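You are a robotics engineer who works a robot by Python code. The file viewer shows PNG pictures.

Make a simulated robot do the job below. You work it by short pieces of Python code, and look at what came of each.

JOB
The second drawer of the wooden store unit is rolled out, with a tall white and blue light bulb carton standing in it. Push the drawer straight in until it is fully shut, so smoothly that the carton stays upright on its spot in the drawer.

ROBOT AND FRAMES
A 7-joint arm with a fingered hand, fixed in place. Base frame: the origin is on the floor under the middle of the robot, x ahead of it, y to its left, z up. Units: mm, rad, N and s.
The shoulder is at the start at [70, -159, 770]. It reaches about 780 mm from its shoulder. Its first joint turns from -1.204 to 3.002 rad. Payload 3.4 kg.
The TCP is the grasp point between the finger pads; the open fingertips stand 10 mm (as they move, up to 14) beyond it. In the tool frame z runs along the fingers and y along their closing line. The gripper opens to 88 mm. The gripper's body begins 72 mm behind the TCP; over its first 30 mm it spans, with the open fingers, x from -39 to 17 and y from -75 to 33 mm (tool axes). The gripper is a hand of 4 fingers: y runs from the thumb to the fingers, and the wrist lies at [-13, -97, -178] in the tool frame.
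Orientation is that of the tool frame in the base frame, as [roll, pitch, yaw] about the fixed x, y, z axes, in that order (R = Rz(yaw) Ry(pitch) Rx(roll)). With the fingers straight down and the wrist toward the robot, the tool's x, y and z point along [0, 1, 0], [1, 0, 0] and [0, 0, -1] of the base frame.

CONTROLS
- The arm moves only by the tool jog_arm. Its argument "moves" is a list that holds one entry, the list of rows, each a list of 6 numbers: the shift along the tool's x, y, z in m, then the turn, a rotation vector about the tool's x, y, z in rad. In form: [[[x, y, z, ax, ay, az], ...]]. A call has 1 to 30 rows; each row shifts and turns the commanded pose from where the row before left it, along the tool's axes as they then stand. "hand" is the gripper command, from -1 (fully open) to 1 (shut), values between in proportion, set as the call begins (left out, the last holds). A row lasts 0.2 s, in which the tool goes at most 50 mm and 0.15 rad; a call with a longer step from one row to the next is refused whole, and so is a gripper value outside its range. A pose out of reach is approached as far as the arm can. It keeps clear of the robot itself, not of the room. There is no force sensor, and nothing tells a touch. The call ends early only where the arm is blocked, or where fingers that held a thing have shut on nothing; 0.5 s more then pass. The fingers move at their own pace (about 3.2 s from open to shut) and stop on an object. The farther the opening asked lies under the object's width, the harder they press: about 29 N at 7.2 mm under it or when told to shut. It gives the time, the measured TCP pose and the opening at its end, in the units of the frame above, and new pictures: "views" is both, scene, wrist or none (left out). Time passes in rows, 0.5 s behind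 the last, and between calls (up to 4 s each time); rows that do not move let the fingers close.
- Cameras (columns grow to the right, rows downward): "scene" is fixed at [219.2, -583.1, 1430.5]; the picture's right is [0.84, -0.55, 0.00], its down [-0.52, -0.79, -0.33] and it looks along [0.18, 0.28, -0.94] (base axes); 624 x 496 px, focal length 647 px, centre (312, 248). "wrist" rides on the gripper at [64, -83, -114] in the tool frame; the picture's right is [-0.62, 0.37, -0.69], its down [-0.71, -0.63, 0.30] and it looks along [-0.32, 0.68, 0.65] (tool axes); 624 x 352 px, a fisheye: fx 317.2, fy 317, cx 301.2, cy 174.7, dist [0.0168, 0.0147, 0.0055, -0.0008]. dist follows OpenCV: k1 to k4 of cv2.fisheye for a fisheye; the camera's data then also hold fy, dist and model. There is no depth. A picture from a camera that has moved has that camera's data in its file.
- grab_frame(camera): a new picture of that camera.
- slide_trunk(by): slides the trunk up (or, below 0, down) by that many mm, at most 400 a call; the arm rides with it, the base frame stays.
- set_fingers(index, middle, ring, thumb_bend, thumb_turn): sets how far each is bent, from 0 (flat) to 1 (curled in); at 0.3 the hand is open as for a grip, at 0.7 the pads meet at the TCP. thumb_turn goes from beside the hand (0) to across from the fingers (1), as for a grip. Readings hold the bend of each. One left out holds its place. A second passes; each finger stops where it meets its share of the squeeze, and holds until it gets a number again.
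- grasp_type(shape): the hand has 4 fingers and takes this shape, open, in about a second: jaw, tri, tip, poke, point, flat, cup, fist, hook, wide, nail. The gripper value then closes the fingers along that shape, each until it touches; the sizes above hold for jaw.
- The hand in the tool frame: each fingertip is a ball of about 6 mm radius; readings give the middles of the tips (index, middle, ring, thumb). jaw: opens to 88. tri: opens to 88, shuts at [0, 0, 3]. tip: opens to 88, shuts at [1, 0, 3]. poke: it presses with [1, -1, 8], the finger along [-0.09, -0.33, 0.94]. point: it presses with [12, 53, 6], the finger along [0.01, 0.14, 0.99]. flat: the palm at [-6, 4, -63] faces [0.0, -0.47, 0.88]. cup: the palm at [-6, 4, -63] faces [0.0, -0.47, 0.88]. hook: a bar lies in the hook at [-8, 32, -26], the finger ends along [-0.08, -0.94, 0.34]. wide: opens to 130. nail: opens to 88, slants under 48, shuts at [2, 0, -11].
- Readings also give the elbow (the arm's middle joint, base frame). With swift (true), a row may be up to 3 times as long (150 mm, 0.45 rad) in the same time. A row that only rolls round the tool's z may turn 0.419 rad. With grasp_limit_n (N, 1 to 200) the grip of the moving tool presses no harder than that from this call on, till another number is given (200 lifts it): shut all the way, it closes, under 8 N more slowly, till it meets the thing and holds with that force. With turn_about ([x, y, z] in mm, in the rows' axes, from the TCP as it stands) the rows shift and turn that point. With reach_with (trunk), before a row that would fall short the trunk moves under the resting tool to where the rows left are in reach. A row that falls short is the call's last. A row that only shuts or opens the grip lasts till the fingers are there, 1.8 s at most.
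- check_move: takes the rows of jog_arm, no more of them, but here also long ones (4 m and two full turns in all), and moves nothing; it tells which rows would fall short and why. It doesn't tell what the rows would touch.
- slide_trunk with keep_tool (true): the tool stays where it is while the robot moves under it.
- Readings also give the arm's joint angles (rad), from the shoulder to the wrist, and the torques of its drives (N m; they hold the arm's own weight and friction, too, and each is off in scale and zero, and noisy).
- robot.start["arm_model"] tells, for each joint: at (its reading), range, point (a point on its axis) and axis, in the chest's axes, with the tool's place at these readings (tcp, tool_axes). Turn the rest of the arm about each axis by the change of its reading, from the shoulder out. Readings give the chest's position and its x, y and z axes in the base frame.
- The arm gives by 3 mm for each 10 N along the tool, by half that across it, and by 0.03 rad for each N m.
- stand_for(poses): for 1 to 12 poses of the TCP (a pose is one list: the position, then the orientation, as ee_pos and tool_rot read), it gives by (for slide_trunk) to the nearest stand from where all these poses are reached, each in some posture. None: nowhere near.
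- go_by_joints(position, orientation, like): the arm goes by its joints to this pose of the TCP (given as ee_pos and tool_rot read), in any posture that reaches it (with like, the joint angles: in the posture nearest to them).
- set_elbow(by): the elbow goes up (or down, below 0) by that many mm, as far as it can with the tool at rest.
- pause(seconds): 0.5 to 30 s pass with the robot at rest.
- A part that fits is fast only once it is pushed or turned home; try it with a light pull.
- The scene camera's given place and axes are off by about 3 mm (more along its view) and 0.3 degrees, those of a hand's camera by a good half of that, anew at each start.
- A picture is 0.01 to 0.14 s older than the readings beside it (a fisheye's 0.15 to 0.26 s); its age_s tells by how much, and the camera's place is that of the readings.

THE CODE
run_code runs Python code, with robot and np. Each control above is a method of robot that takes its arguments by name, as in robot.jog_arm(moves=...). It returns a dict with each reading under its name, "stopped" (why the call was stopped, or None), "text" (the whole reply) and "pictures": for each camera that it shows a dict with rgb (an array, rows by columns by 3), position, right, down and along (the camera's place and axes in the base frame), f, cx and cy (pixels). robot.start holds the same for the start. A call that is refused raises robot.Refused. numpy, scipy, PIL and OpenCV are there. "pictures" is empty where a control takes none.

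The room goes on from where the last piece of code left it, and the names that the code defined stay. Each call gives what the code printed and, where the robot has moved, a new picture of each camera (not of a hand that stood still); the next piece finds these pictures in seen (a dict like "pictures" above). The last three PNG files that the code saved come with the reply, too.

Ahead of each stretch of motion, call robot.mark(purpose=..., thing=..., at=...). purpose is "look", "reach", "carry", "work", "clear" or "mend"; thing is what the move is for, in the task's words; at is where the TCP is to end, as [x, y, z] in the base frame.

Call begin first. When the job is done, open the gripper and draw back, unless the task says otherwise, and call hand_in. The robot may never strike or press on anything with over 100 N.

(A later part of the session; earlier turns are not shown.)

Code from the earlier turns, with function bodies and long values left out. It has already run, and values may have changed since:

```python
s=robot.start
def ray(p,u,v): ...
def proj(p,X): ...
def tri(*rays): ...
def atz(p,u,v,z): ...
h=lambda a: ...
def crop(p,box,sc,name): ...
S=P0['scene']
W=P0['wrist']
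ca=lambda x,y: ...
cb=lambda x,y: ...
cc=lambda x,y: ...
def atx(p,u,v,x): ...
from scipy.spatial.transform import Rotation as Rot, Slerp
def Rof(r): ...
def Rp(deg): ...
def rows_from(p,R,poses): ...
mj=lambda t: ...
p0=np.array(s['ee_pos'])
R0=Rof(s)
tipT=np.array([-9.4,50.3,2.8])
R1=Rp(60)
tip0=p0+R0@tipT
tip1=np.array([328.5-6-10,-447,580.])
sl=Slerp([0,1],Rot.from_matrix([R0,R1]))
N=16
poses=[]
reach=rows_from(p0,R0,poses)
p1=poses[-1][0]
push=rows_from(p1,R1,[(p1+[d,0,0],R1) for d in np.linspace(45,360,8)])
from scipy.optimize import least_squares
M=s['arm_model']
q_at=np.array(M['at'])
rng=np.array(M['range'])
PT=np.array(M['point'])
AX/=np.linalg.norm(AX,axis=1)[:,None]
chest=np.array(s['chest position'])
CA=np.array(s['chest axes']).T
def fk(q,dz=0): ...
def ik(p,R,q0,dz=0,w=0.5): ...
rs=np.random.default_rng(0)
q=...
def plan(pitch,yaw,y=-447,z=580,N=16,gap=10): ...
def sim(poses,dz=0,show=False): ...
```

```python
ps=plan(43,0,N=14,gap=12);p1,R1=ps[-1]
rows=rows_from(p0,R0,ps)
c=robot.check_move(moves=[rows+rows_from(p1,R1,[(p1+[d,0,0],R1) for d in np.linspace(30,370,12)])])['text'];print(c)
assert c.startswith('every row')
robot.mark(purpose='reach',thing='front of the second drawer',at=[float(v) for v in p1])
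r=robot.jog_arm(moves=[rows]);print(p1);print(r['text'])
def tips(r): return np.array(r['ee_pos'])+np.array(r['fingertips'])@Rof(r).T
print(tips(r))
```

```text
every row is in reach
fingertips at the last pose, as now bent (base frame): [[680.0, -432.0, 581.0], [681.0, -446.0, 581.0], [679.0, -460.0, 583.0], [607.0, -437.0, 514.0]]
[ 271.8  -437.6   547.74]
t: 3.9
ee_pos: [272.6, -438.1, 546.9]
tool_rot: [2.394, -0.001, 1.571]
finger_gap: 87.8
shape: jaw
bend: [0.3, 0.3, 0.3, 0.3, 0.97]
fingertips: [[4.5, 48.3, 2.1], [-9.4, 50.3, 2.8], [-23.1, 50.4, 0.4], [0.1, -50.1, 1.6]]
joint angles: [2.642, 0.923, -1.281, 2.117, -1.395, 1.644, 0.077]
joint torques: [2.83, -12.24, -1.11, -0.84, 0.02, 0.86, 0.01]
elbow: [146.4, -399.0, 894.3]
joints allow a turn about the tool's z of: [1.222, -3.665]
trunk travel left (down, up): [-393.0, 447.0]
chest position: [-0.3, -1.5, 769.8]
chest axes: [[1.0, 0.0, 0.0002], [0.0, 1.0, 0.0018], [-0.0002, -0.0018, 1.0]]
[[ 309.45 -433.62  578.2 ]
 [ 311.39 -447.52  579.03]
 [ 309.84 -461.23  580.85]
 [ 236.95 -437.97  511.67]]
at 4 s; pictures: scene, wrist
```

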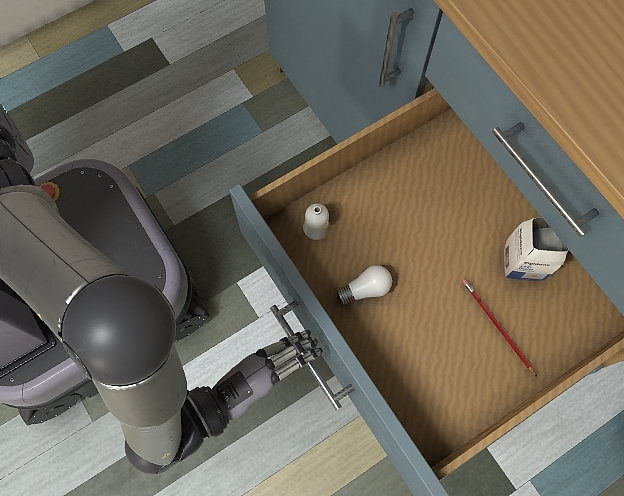

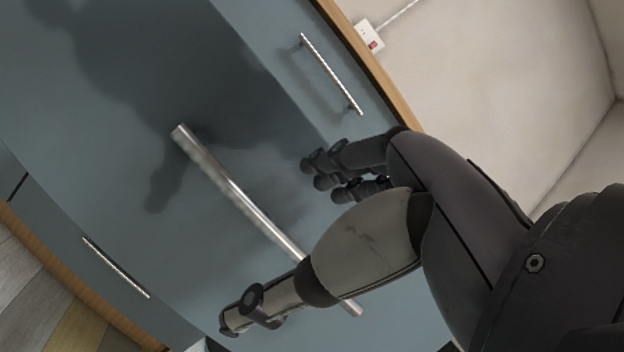

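```python
P1=dict(seen);W1=P1['wrist'];S1=P1['scene']
print('hL',tri(ray(W,*cc(570,950)),ray(W1,178,130)),tri(ray(S,*ca(316,733)),ray(W1,178,130)))
print('hR',tri(ray(S,*ca(643,1245)),ray(W1,359,313)))
print('topL',tri(ray(W,*h((752,81))),ray(W1,301,34)),tri(ray(S,*cb(476,345)),ray(W1,301,34)))
print('topR',tri(ray(W,*h((863,255))),ray(W1,361.5,114)),tri(ray(S,*cb(910,875)),ray(W1,361.5,114)))
for t in tips(r):print(proj(S1,t),proj(W1,t))
crop(S1,(240,280,380,420),7,'a.png')
crop(W1,(120,0,480,352),3,'b.png')
# push profile: soft touch, gentle ramps
v=np.interp(np.arange(30)+.5,[0,2,5,12,22,30],[0,2.6,3.2,16,16,0]);v=np.convolve(np.r_[0,v,0],[.25,.5,.25],'valid');v*=318/v.sum()
print(v,np.cumsum(v))
rows=rows_from(p1,R1,[(p1+[d,0,0],R1) for d in np.cumsum(v)])
print(robot.check_move(moves=[rows])['text'])
print(robot.check_move(moves=[rows_from(p1,R1,[(p1+[d,0,0],R1) for d in np.linspace(12,375,30)])])['text'])
q=np.array(r['joint angles'])
for d in np.linspace(30,360,12):
    q,e=ik(p1+[d,0,0],R1,q);print(d,q,round(e,1),fk(q)[2][3],fk(q)[2][5])
```

```text
hL (array([ 297.53, -368.93,  539.69]), [0.8358916030882442, 0.8358916030882589]) (array([ 297.04, -366.15,  540.92]), [3.7187949968099137, 3.7187949968098875])
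hR (array([ 294.18, -531.65,  540.69]), [2.2688230765665867, 2.268823076566757])
topL (array([ 631.49, -368.06,  712.47]), [0.3206285722452444, 0.3206285722454101]) (array([ 636.95, -365.57,  714.47]), [2.170396040847104, 2.170396040847153])
topR (array([ 630.56, -533.31,  710.91]), [0.4824609923092508, 0.48246099230930445]) (array([ 634.81, -532.6 ,  712.1 ]), [1.5299400355701327, 1.529940035569837])
[307.36 337.93] [306.43 165.67]
[314.3  345.69] [320.91 180.69]
[319.02 354.72] [337.06 195.17]
[266.16 377.93] [227.36 319.89]
[ 0.86  1.91  2.7   3.05  3.48  4.55  6.26  8.18 10.11 12.03 13.96 15.64
 16.6  16.84 16.84 16.84 16.84 16.84 16.84 16.84 16.84 16.58 15.53 13.68
 11.58  9.47  7.37  5.26  3.16  1.32] [  0.86   2.76   5.46   8.51  11.99  16.54  22.79  30.97  41.08  53.11
  67.06  82.7   99.31 116.15 132.99 149.84 166.68 183.52 200.36 217.21
 234.05 250.63 266.16 279.84 291.42 300.89 308.26 313.53 316.68 318.  ]
every row is in reach
fingertips at the last pose, as now bent (base frame): [[627.0, -432.0, 580.0], [629.0, -446.0, 580.0], [627.0, -460.0, 583.0], [554.0, -437.0, 514.0]]
every row is in reach
fingertips at the last pose, as now bent (base frame): [[685.0, -432.0, 582.0], [686.0, -446.0, 582.0], [684.0, -460.0, 585.0], [612.0, -437.0, 516.0]]
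30.0 [ 2.65  0.91 -1.19  2.1  -1.34  1.56  0.09] 0.0 [ 150.23 -396.32  897.56] [ 109.72 -450.21  611.78]
60.0 [ 2.66  0.9  -1.1   2.08 -1.29  1.47  0.1 ] 0.0 [ 153.18 -394.14  899.69] [ 139.72 -450.21  611.78]
90.0 [ 2.66  0.9  -1.    2.05 -1.25  1.38  0.11] 0.0 [ 156.24 -393.16  899.49] [ 169.72 -450.21  611.78]
120.0 [ 2.64  0.91 -0.9   2.01 -1.21  1.3   0.11] 0.0 [ 159.82 -393.16  897.03] [ 199.72 -450.21  611.78]
150.0 [ 2.62  0.92 -0.8   1.95 -1.17  1.21  0.11] 0.0 [ 164.38 -393.83  892.44] [ 229.72 -450.21  611.78]
180.0 [ 2.58  0.93 -0.68  1.89 -1.14  1.13  0.12] 0.0 [ 170.46 -394.63  885.93] [ 259.72 -450.21  611.78]
210.0 [ 2.51  0.95 -0.56  1.81 -1.11  1.05  0.12] 0.0 [ 178.9  -394.69  877.96] [ 289.72 -450.21  611.78]
240.0 [ 2.43  0.95 -0.43  1.73 -1.08  0.99  0.14] 0.0 [ 190.72 -392.79  869.23] [ 319.72 -450.21  611.78]
270.0 [ 2.33  0.93 -0.31  1.63 -1.06  0.94  0.17] 0.0 [ 206.22 -387.9   860.26] [ 349.72 -450.21  611.77]
300.0 [ 2.22  0.89 -0.21  1.52 -1.03  0.89  0.21] 0.0 [ 224.13 -380.02  850.7 ] [ 379.72 -450.21  611.77]
330.0 [ 2.11  0.84 -0.12  1.4  -1.01  0.85  0.28] 0.0 [ 242.75 -369.86  839.56] [ 409.72 -450.2   611.77]
360.0 [ 2.    0.79 -0.05  1.26 -1.01  0.81  0.35] 0.0 [ 260.98 -357.98  825.7 ] [ 439.72 -450.2   611.77]
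at 4 s; pictures: scene, wrist, a.png, b.png
```

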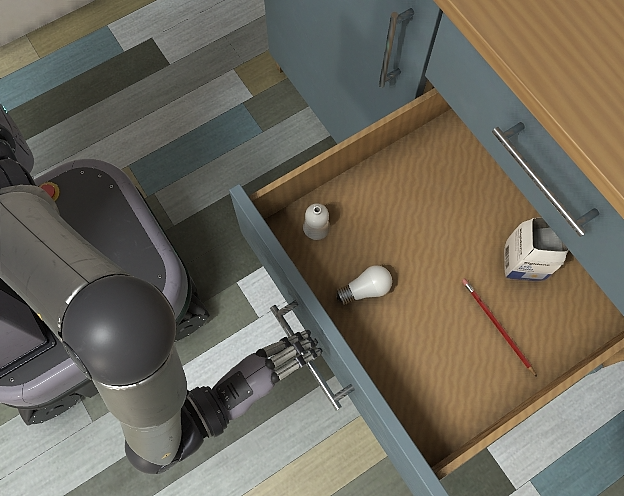

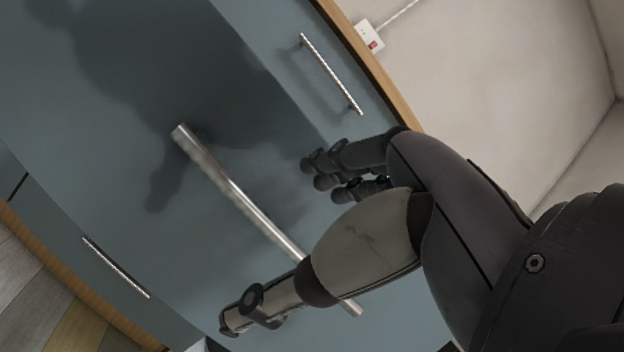

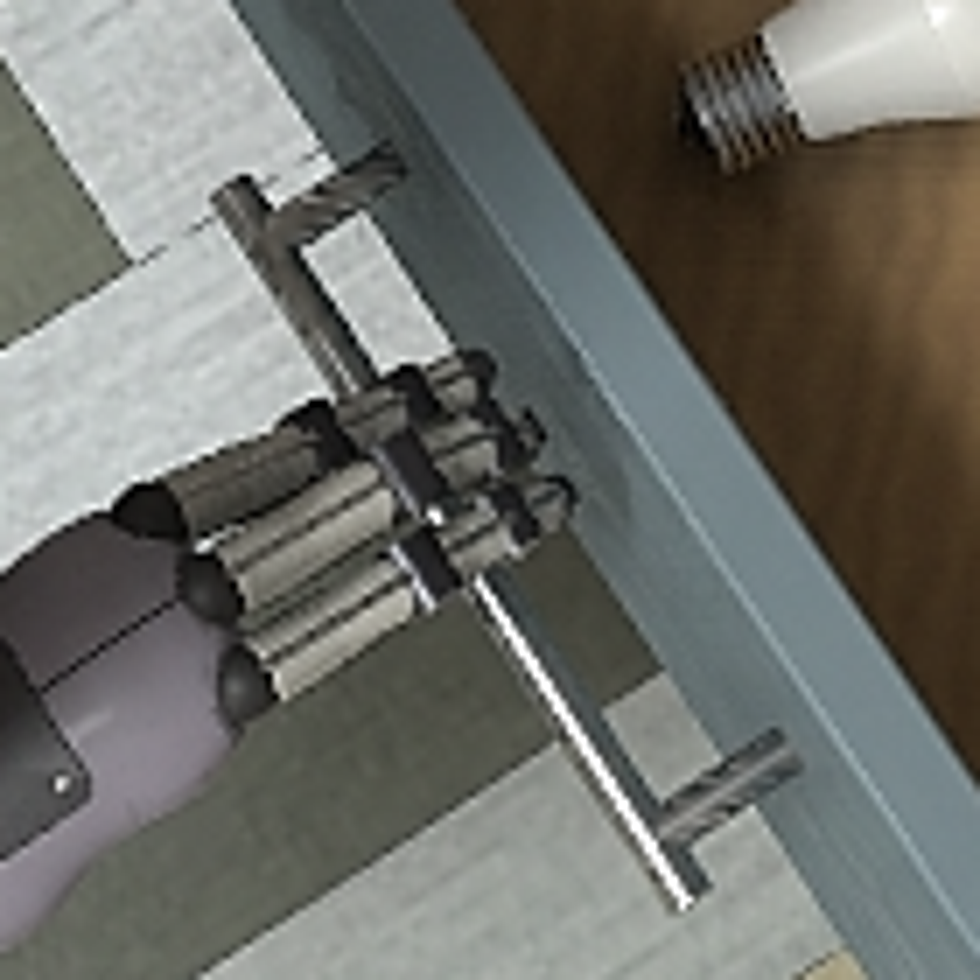

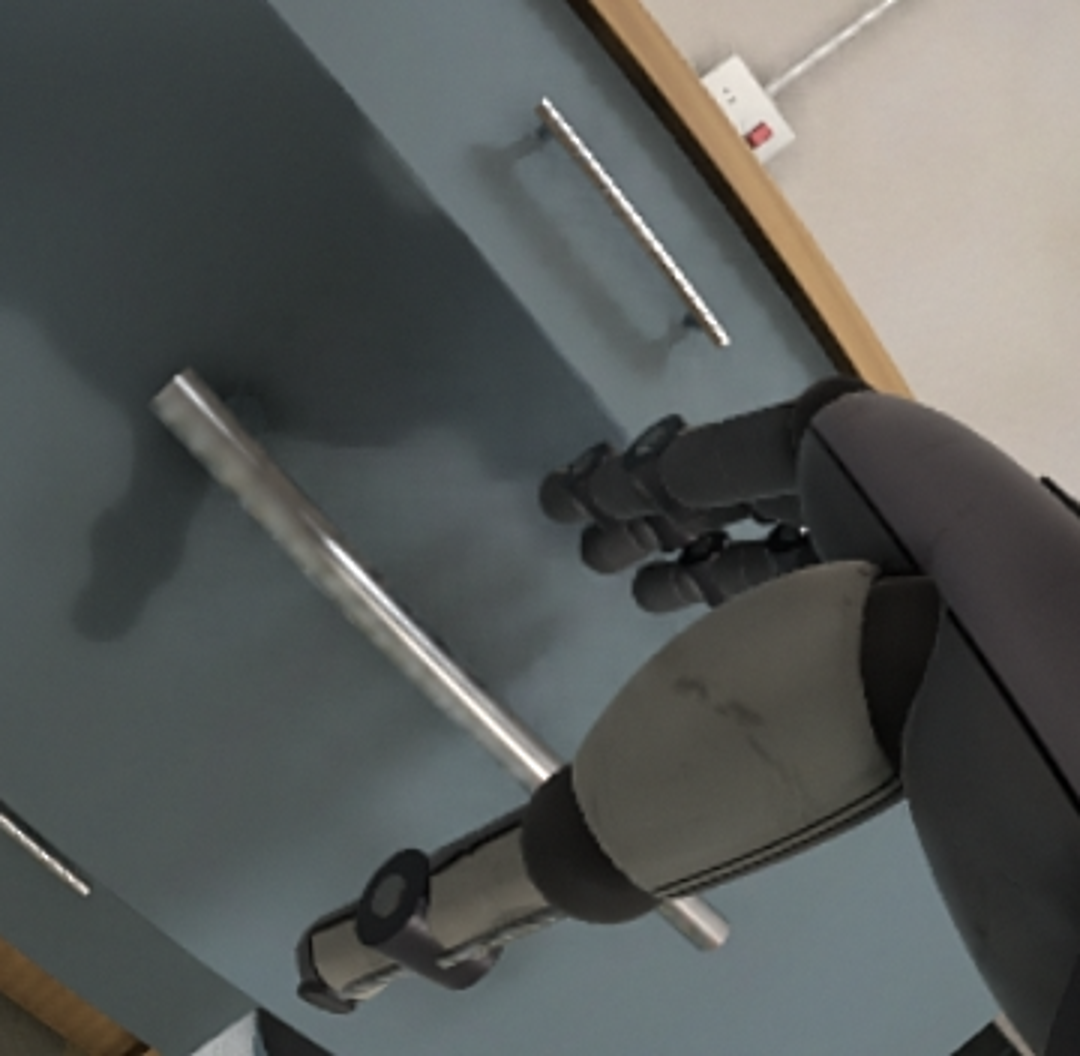

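```python
D=np.cumsum(v)
ps=[(p1+[d,0,-3*min(1,d/9)],R1) for d in D];p2=ps[-1][0]
robot.mark(purpose='work',thing='second drawer, push it shut',at=[float(x) for x in p2])
r2=robot.jog_arm(moves=[rows_from(p1,R1,ps)]);print(p2);print(r2['text']);print(r2['stopped']);print(tips(r2))
```

```text
[ 589.8  -437.6   544.74]
t: 10.2
ee_pos: [590.0, -436.3, 546.3]
tool_rot: [2.392, -0.001, 1.569]
finger_gap: 87.3
shape: jaw
bend: [0.31, 0.3, 0.3, 0.3, 0.97]
fingertips: [[4.6, 48.6, 3.1], [-8.6, 49.2, 4.1], [-23.1, 50.4, 0.4], [0.1, -50.1, 1.6]]
joint angles: [2.143, 0.853, -0.154, 1.456, -1.007, 0.874, 0.244]
joint torques: [10.52, -8.57, 4.71, -5.88, 0.25, 1.18, 0.11]
elbow: [239.9, -371.3, 846.3]
joints allow a turn about the tool's z of: [5.76, -4.887]
trunk travel left (down, up): [-393.0, 447.0]
chest position: [0.5, -1.1, 770.3]
chest axes: [[1.0, 0.0, -0.0003], [0.0, 1.0, 0.0019], [0.0003, -0.0019, 1.0]]
None
[[ 627.69 -431.8   577.15]
 [ 628.79 -445.    576.81]
 [ 627.12 -459.5   580.32]
 [ 554.42 -436.1   510.99]]
at 10 s; pictures: scene, wrist
```

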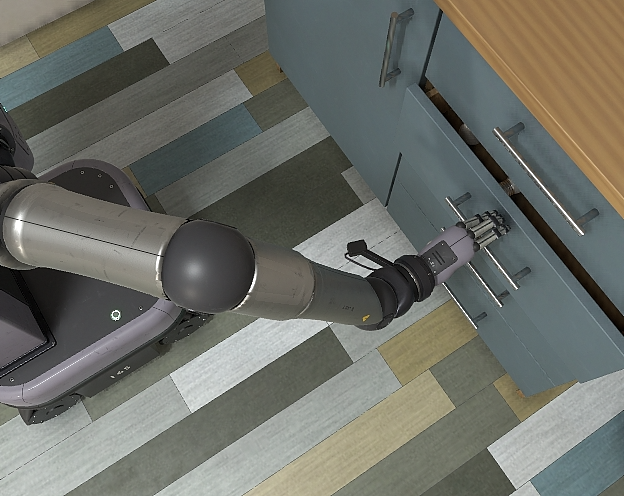

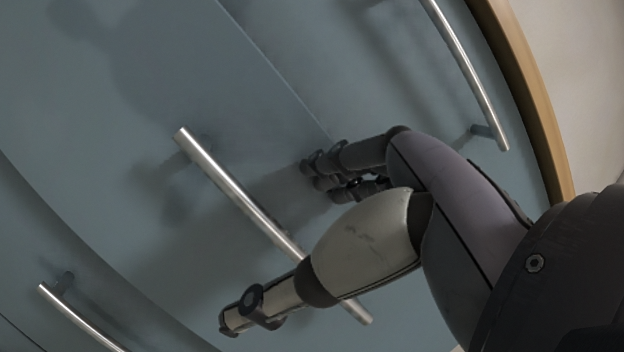

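```python
P2=dict(seen);W2=P2['wrist'];S2=P2['scene']
crop(S2,(390,60,624,350),5,'a.png')
crop(W2,(0,100,240,352),4,'b.png')
for n,X in (('socket',[426.9+306,-276,551.7]),('bulb cap',atz(S,345,295,495)+[306,0,0])):print(n,proj(S2,X))
```

```text
socket [480.2  110.67]
bulb cap [505.1  192.75]
at 10 s; pictures: a.png, b.png
```

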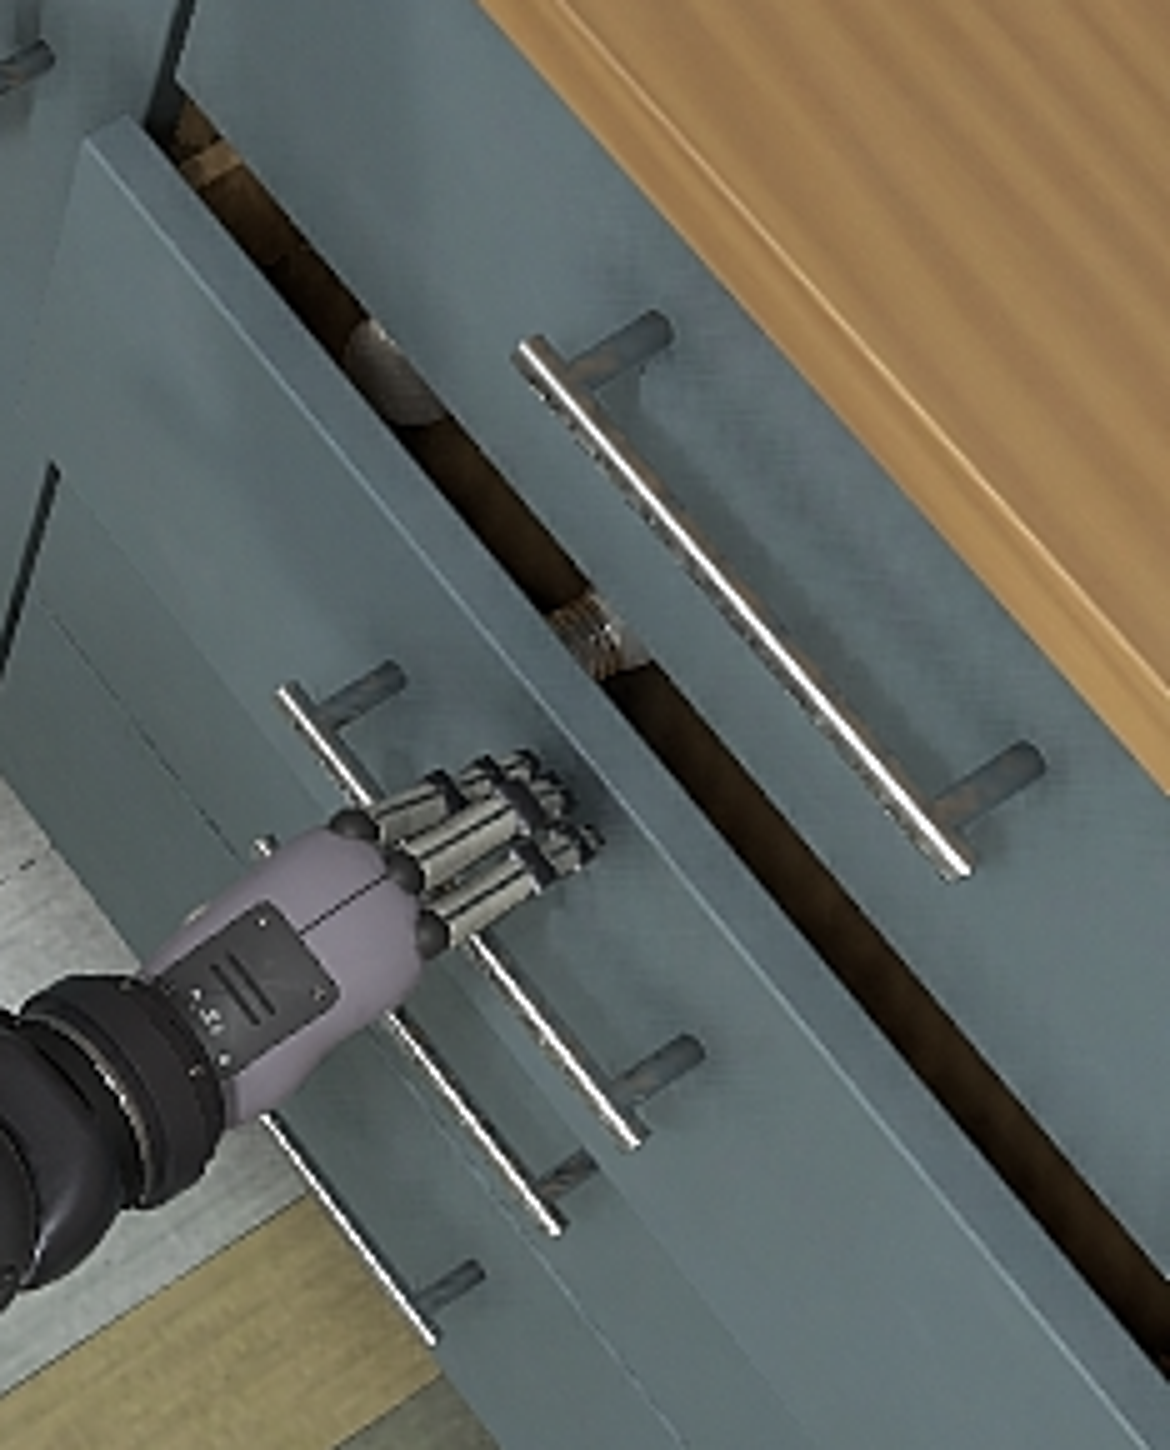

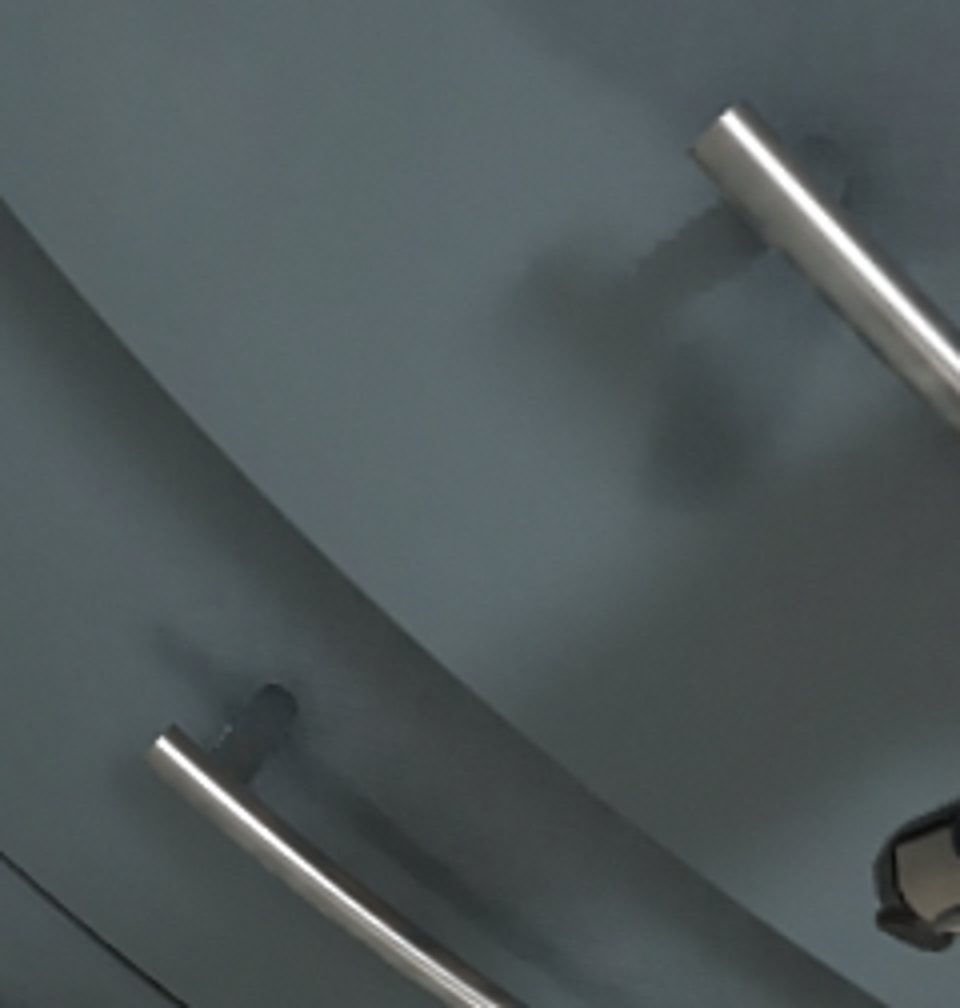

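```python
cd=lambda x,y:(390+(x+.5)/5-.5,60+(y+.5)/5-.5)
for z in (596,600,604,608):
    print(z,'was',atz(S,*ca(99,152),z),'now',atz(S2,*cd(86,140),z),atz(S2,*cd(1135,1445),z),'top bottom',atz(S2,*cd(175,77),z+3),atz(S2,*cd(1168,1278),z+3))
# right ends of the four handles on one plane y=const
def aty(p,u,v,y):
    o,d=ray(p,u,v);return o+d*(y-o[1])/d[1]
for z,q in ((712,(960,875)),(545,(637,1143)),(378,(558,1232)),(211,(433,1342))):print(atz(S2,*cd(*q),z))
print(tri(ray(S2,*cd(288,688)),ray(W2,179.5,131.5)))
print(tri(ray(S2,*cd(637,1143)),ray(W2,369,322)))
print(tri(ray(S2,*cd(960,875)),ray(W2,505,150.5)))
print(tri(ray(S2,*cd(262,842)),ray(W2,40.5,285)))
```

```text
596 was [ 330.46 -199.18  596.  ] now [ 639.37 -199.88  596.  ] [ 635.81 -667.87  596.  ] top bottom [ 673.28 -198.03  599.  ] [ 671.55 -639.12  599.  ]
600 was [ 329.93 -201.02  600.  ] now [ 637.35 -201.71  600.  ] [ 633.81 -667.46  600.  ] top bottom [ 671.1  -199.88  603.  ] [ 669.37 -638.85  603.  ]
604 was [ 329.4  -202.86  604.  ] now [ 635.34 -203.55  604.  ] [ 631.82 -667.05  604.  ] top bottom [ 668.91 -201.73  607.  ] [ 667.2  -638.58  607.  ]
608 was [ 328.86 -204.7   608.  ] now [ 633.32 -205.39  608.  ] [ 629.82 -666.65  608.  ] top bottom [ 666.73 -203.58  611.  ] [ 665.02 -638.31  611.  ]
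[ 635.42 -531.12  712.  ]
[ 601.31 -530.8   545.  ]
[ 631.6  -530.58  378.  ]
[ 629.68 -530.02  211.  ]
(array([ 604.66, -365.78,  541.86]), [2.687403181967137, 2.6874031819672504])
(array([ 601.34, -531.51,  542.05]), [1.4352028655790174, 1.435202865579022])
(array([ 635.9 , -532.25,  709.39]), [1.567924752781761, 1.5679247527817575])
(array([ 631.78, -366.63,  378.77]), [2.2151106943328673, 2.215110694332815])
at 10 s; pictures: none, as the robot has not moved
```

```python
v=np.array([.8,2.2,3.6,4.6,4.8,4.6,3.9,3.0,2.3,1.9,1.7,1.5,1.3,.9,.4]);print(np.cumsum(v))
ps=[(p2+[d,0,0],R1) for d in np.cumsum(v)];p3=ps[-1][0]
robot.mark(purpose='work',thing='second drawer, ease it fully shut',at=[float(x) for x in p3])
r3=robot.jog_arm(moves=[rows_from(p2,R1,ps)]);print(p3);print(r3['text']);print(r3['stopped']);print(tips(r3))
S3=robot.grab_frame(camera='scene')['pictures']['scene']
crop(S3,(390,60,624,350),5,'a.png')
```

```text
[ 0.8  3.   6.6 11.2 16.  20.6 24.5 27.5 29.8 31.7 33.4 34.9 36.2 37.1
 37.5]
[ 627.3  -437.6   544.74]
t: 14.0
ee_pos: [625.9, -436.7, 546.7]
tool_rot: [2.385, -0.001, 1.571]
finger_gap: 86.5
shape: jaw
bend: [0.31, 0.32, 0.3, 0.3, 0.97]
fingertips: [[4.6, 48.6, 3.1], [-9.0, 48.4, 2.8], [-23.1, 50.4, 0.4], [0.1, -50.1, 1.6]]
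joint angles: [2.016, 0.794, -0.061, 1.292, -0.993, 0.829, 0.326]
joint torques: [11.89, -7.53, 5.57, -7.3, 0.43, 0.98, 0.13]
elbow: [259.1, -360.5, 826.1]
joints allow a turn about the tool's z of: [3.142, -1.222]
trunk travel left (down, up): [-393.0, 447.0]
chest position: [-1.2, -1.3, 770.0]
chest axes: [[1.0, -0.0002, 0.0009], [0.0002, 1.0, 0.0016], [-0.0009, -0.0016, 1.0]]
None
[[ 663.37 -432.12  577.81]
 [ 663.02 -445.72  577.88]
 [ 662.83 -459.83  580.98]
 [ 590.57 -436.57  511.15]]
at 14 s; pictures: scene, wrist, a.png
```

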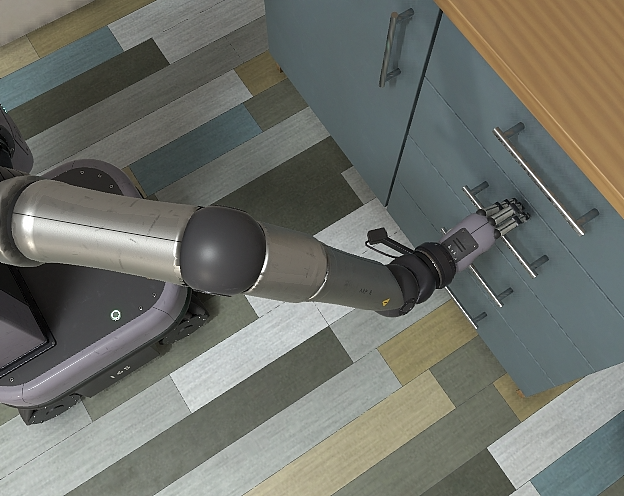

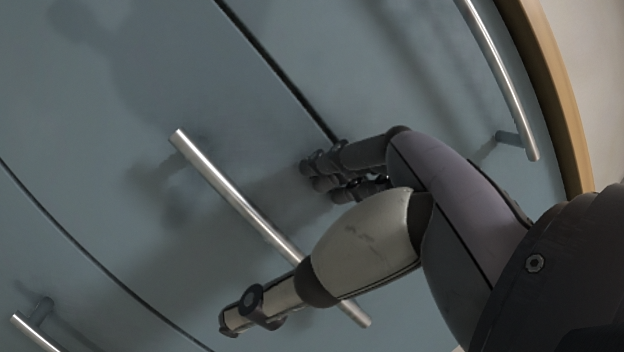

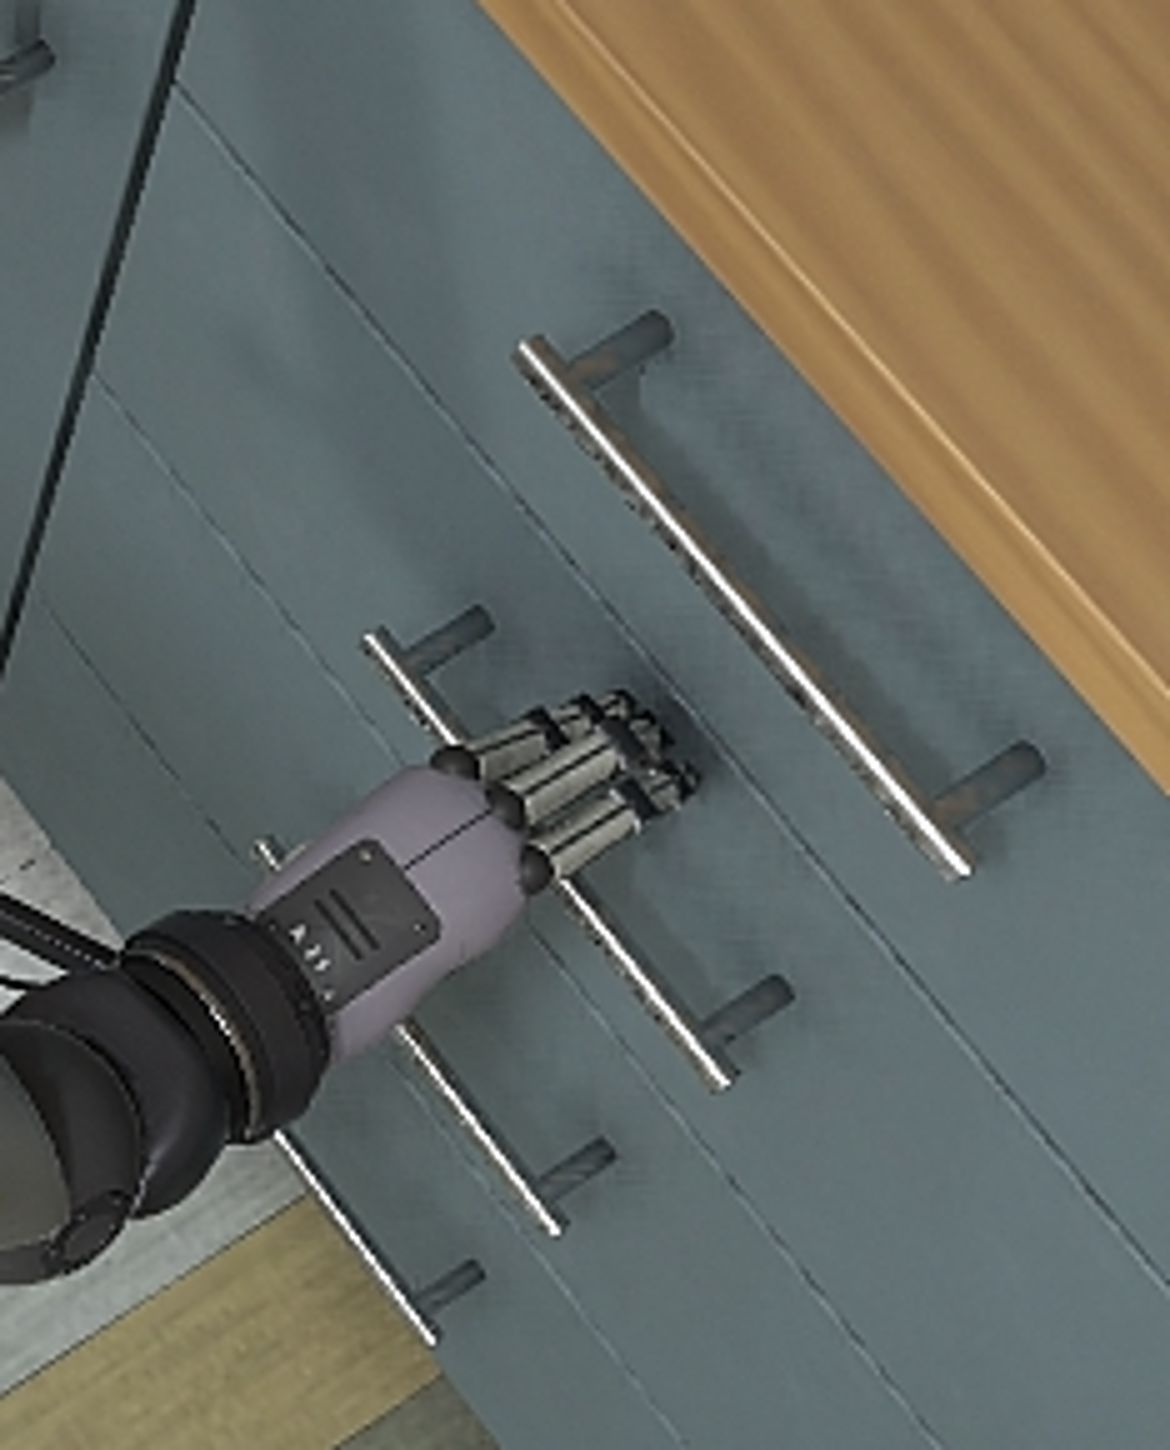

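```python
H=[atz(S3,*cd(*q),z) for z,q in ((712,(960,875)),(545,(723,1085)),(378,(558,1232)),(211,(433,1342)))];print(np.array(H))
assert abs(H[1][0]-(H[0][0]+H[2][0])/2)<1.5
ps=[(p3+np.array([-140,0,10])*mj(i/9),R1) for i in range(1,10)];p4=ps[-1][0]
robot.mark(purpose='clear',thing='second drawer',at=[float(x) for x in p4])
r4=robot.jog_arm(moves=[rows_from(p3,R1,ps)]);print(r4['text'])
S4=robot.grab_frame(camera='scene')['pictures']['scene']
crop(S4,(390,60,624,350),5,'a.png')
```

```text
[[ 635.42 -531.12  712.  ]
 [ 632.84 -530.83  545.  ]
 [ 631.6  -530.58  378.  ]
 [ 629.68 -530.02  211.  ]]
t: 16.7
ee_pos: [488.2, -436.5, 555.5]
tool_rot: [2.392, 0.001, 1.57]
finger_gap: 83.4
shape: jaw
bend: [0.3, 0.3, 0.3, 0.3, 0.97]
fingertips: [[4.8, 50.9, 1.9], [-9.0, 50.8, 2.8], [-23.1, 50.4, 0.4], [0.1, -50.1, 1.6]]
joint angles: [2.513, 0.908, -0.557, 1.819, -1.086, 1.051, 0.141]
joint torques: [7.26, -10.96, 2.33, -2.52, 0.08, 0.79, 0.07]
elbow: [181.8, -387.7, 881.2]
joints allow a turn about the tool's z of: [6.283, -4.712]
trunk travel left (down, up): [-393.0, 447.0]
chest position: [0.8, -1.2, 770.5]
chest axes: [[1.0, 0.0, -0.0002], [0.0, 1.0, 0.0018], [0.0002, -0.0018, 1.0]]
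at 17 s; pictures: scene, wrist, a.png
```

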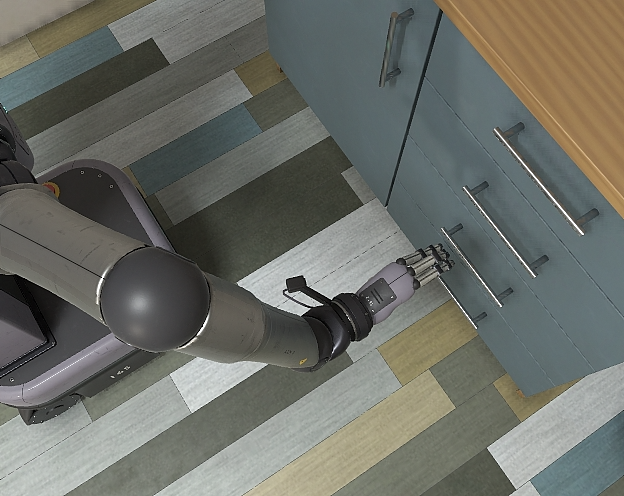

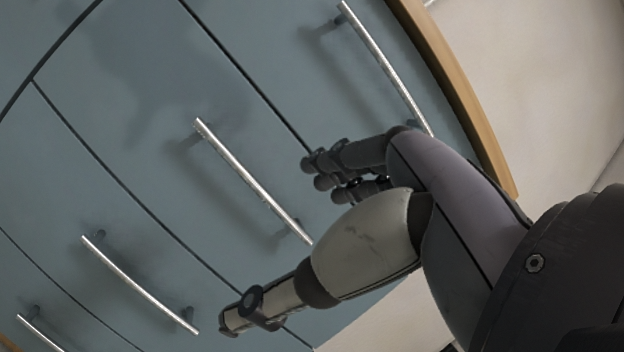

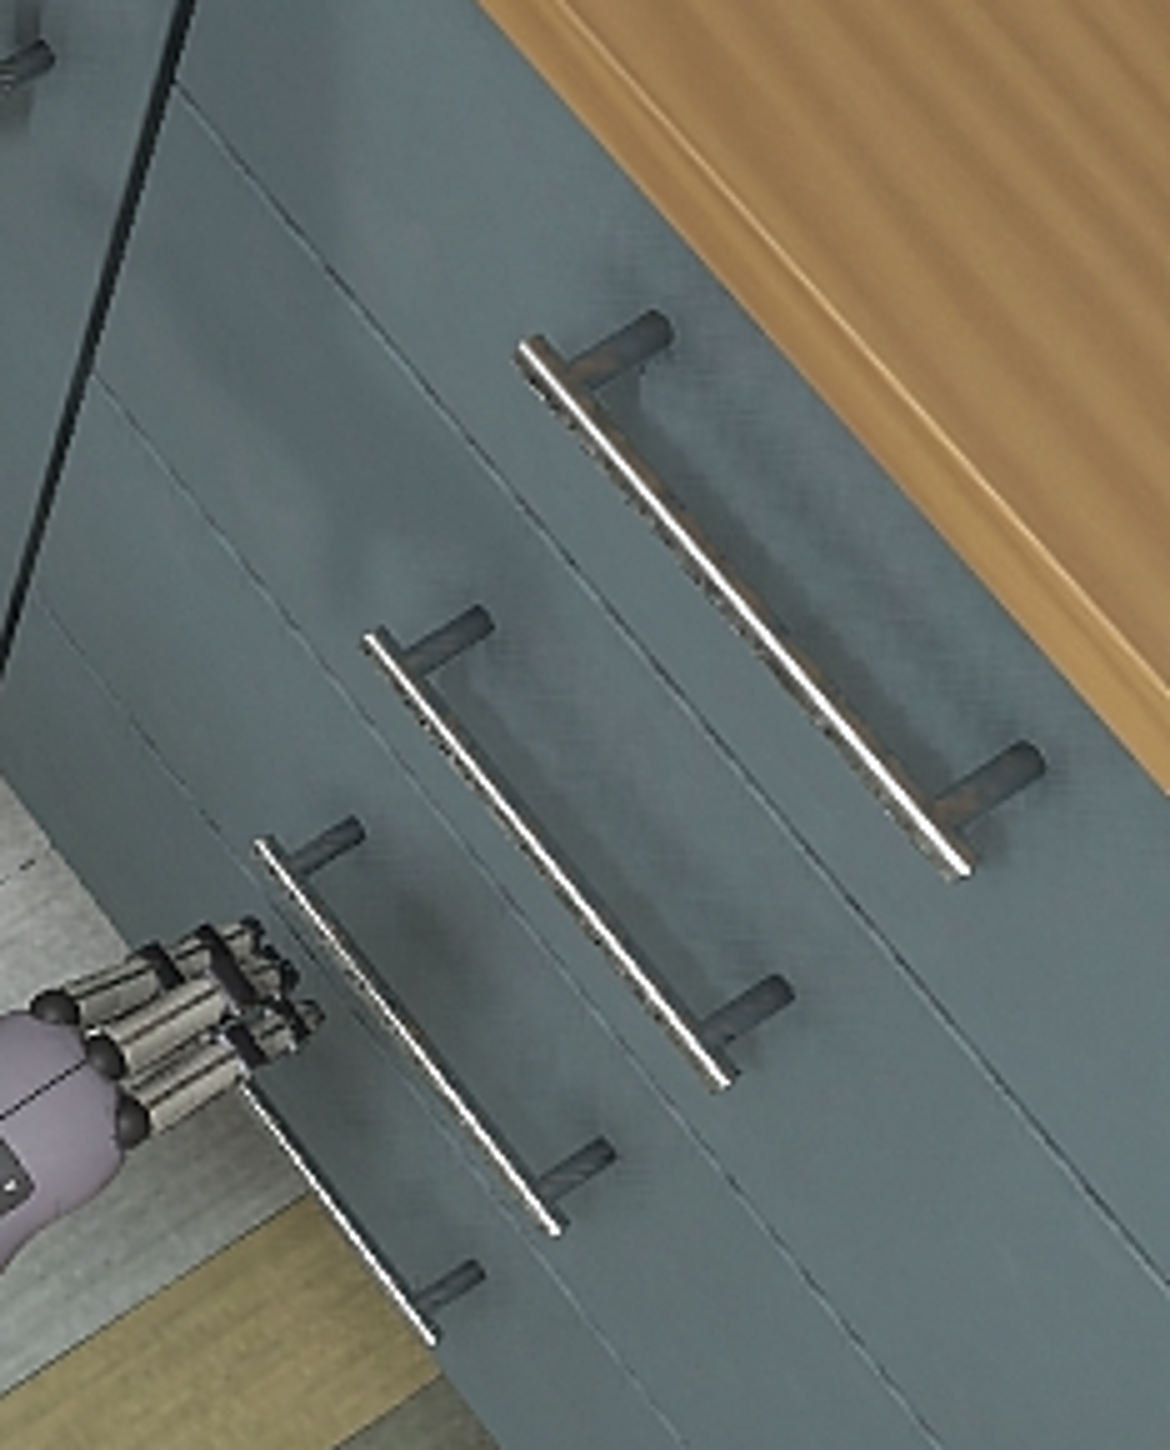

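Request:
hand_in()

```text
Handed in.
```

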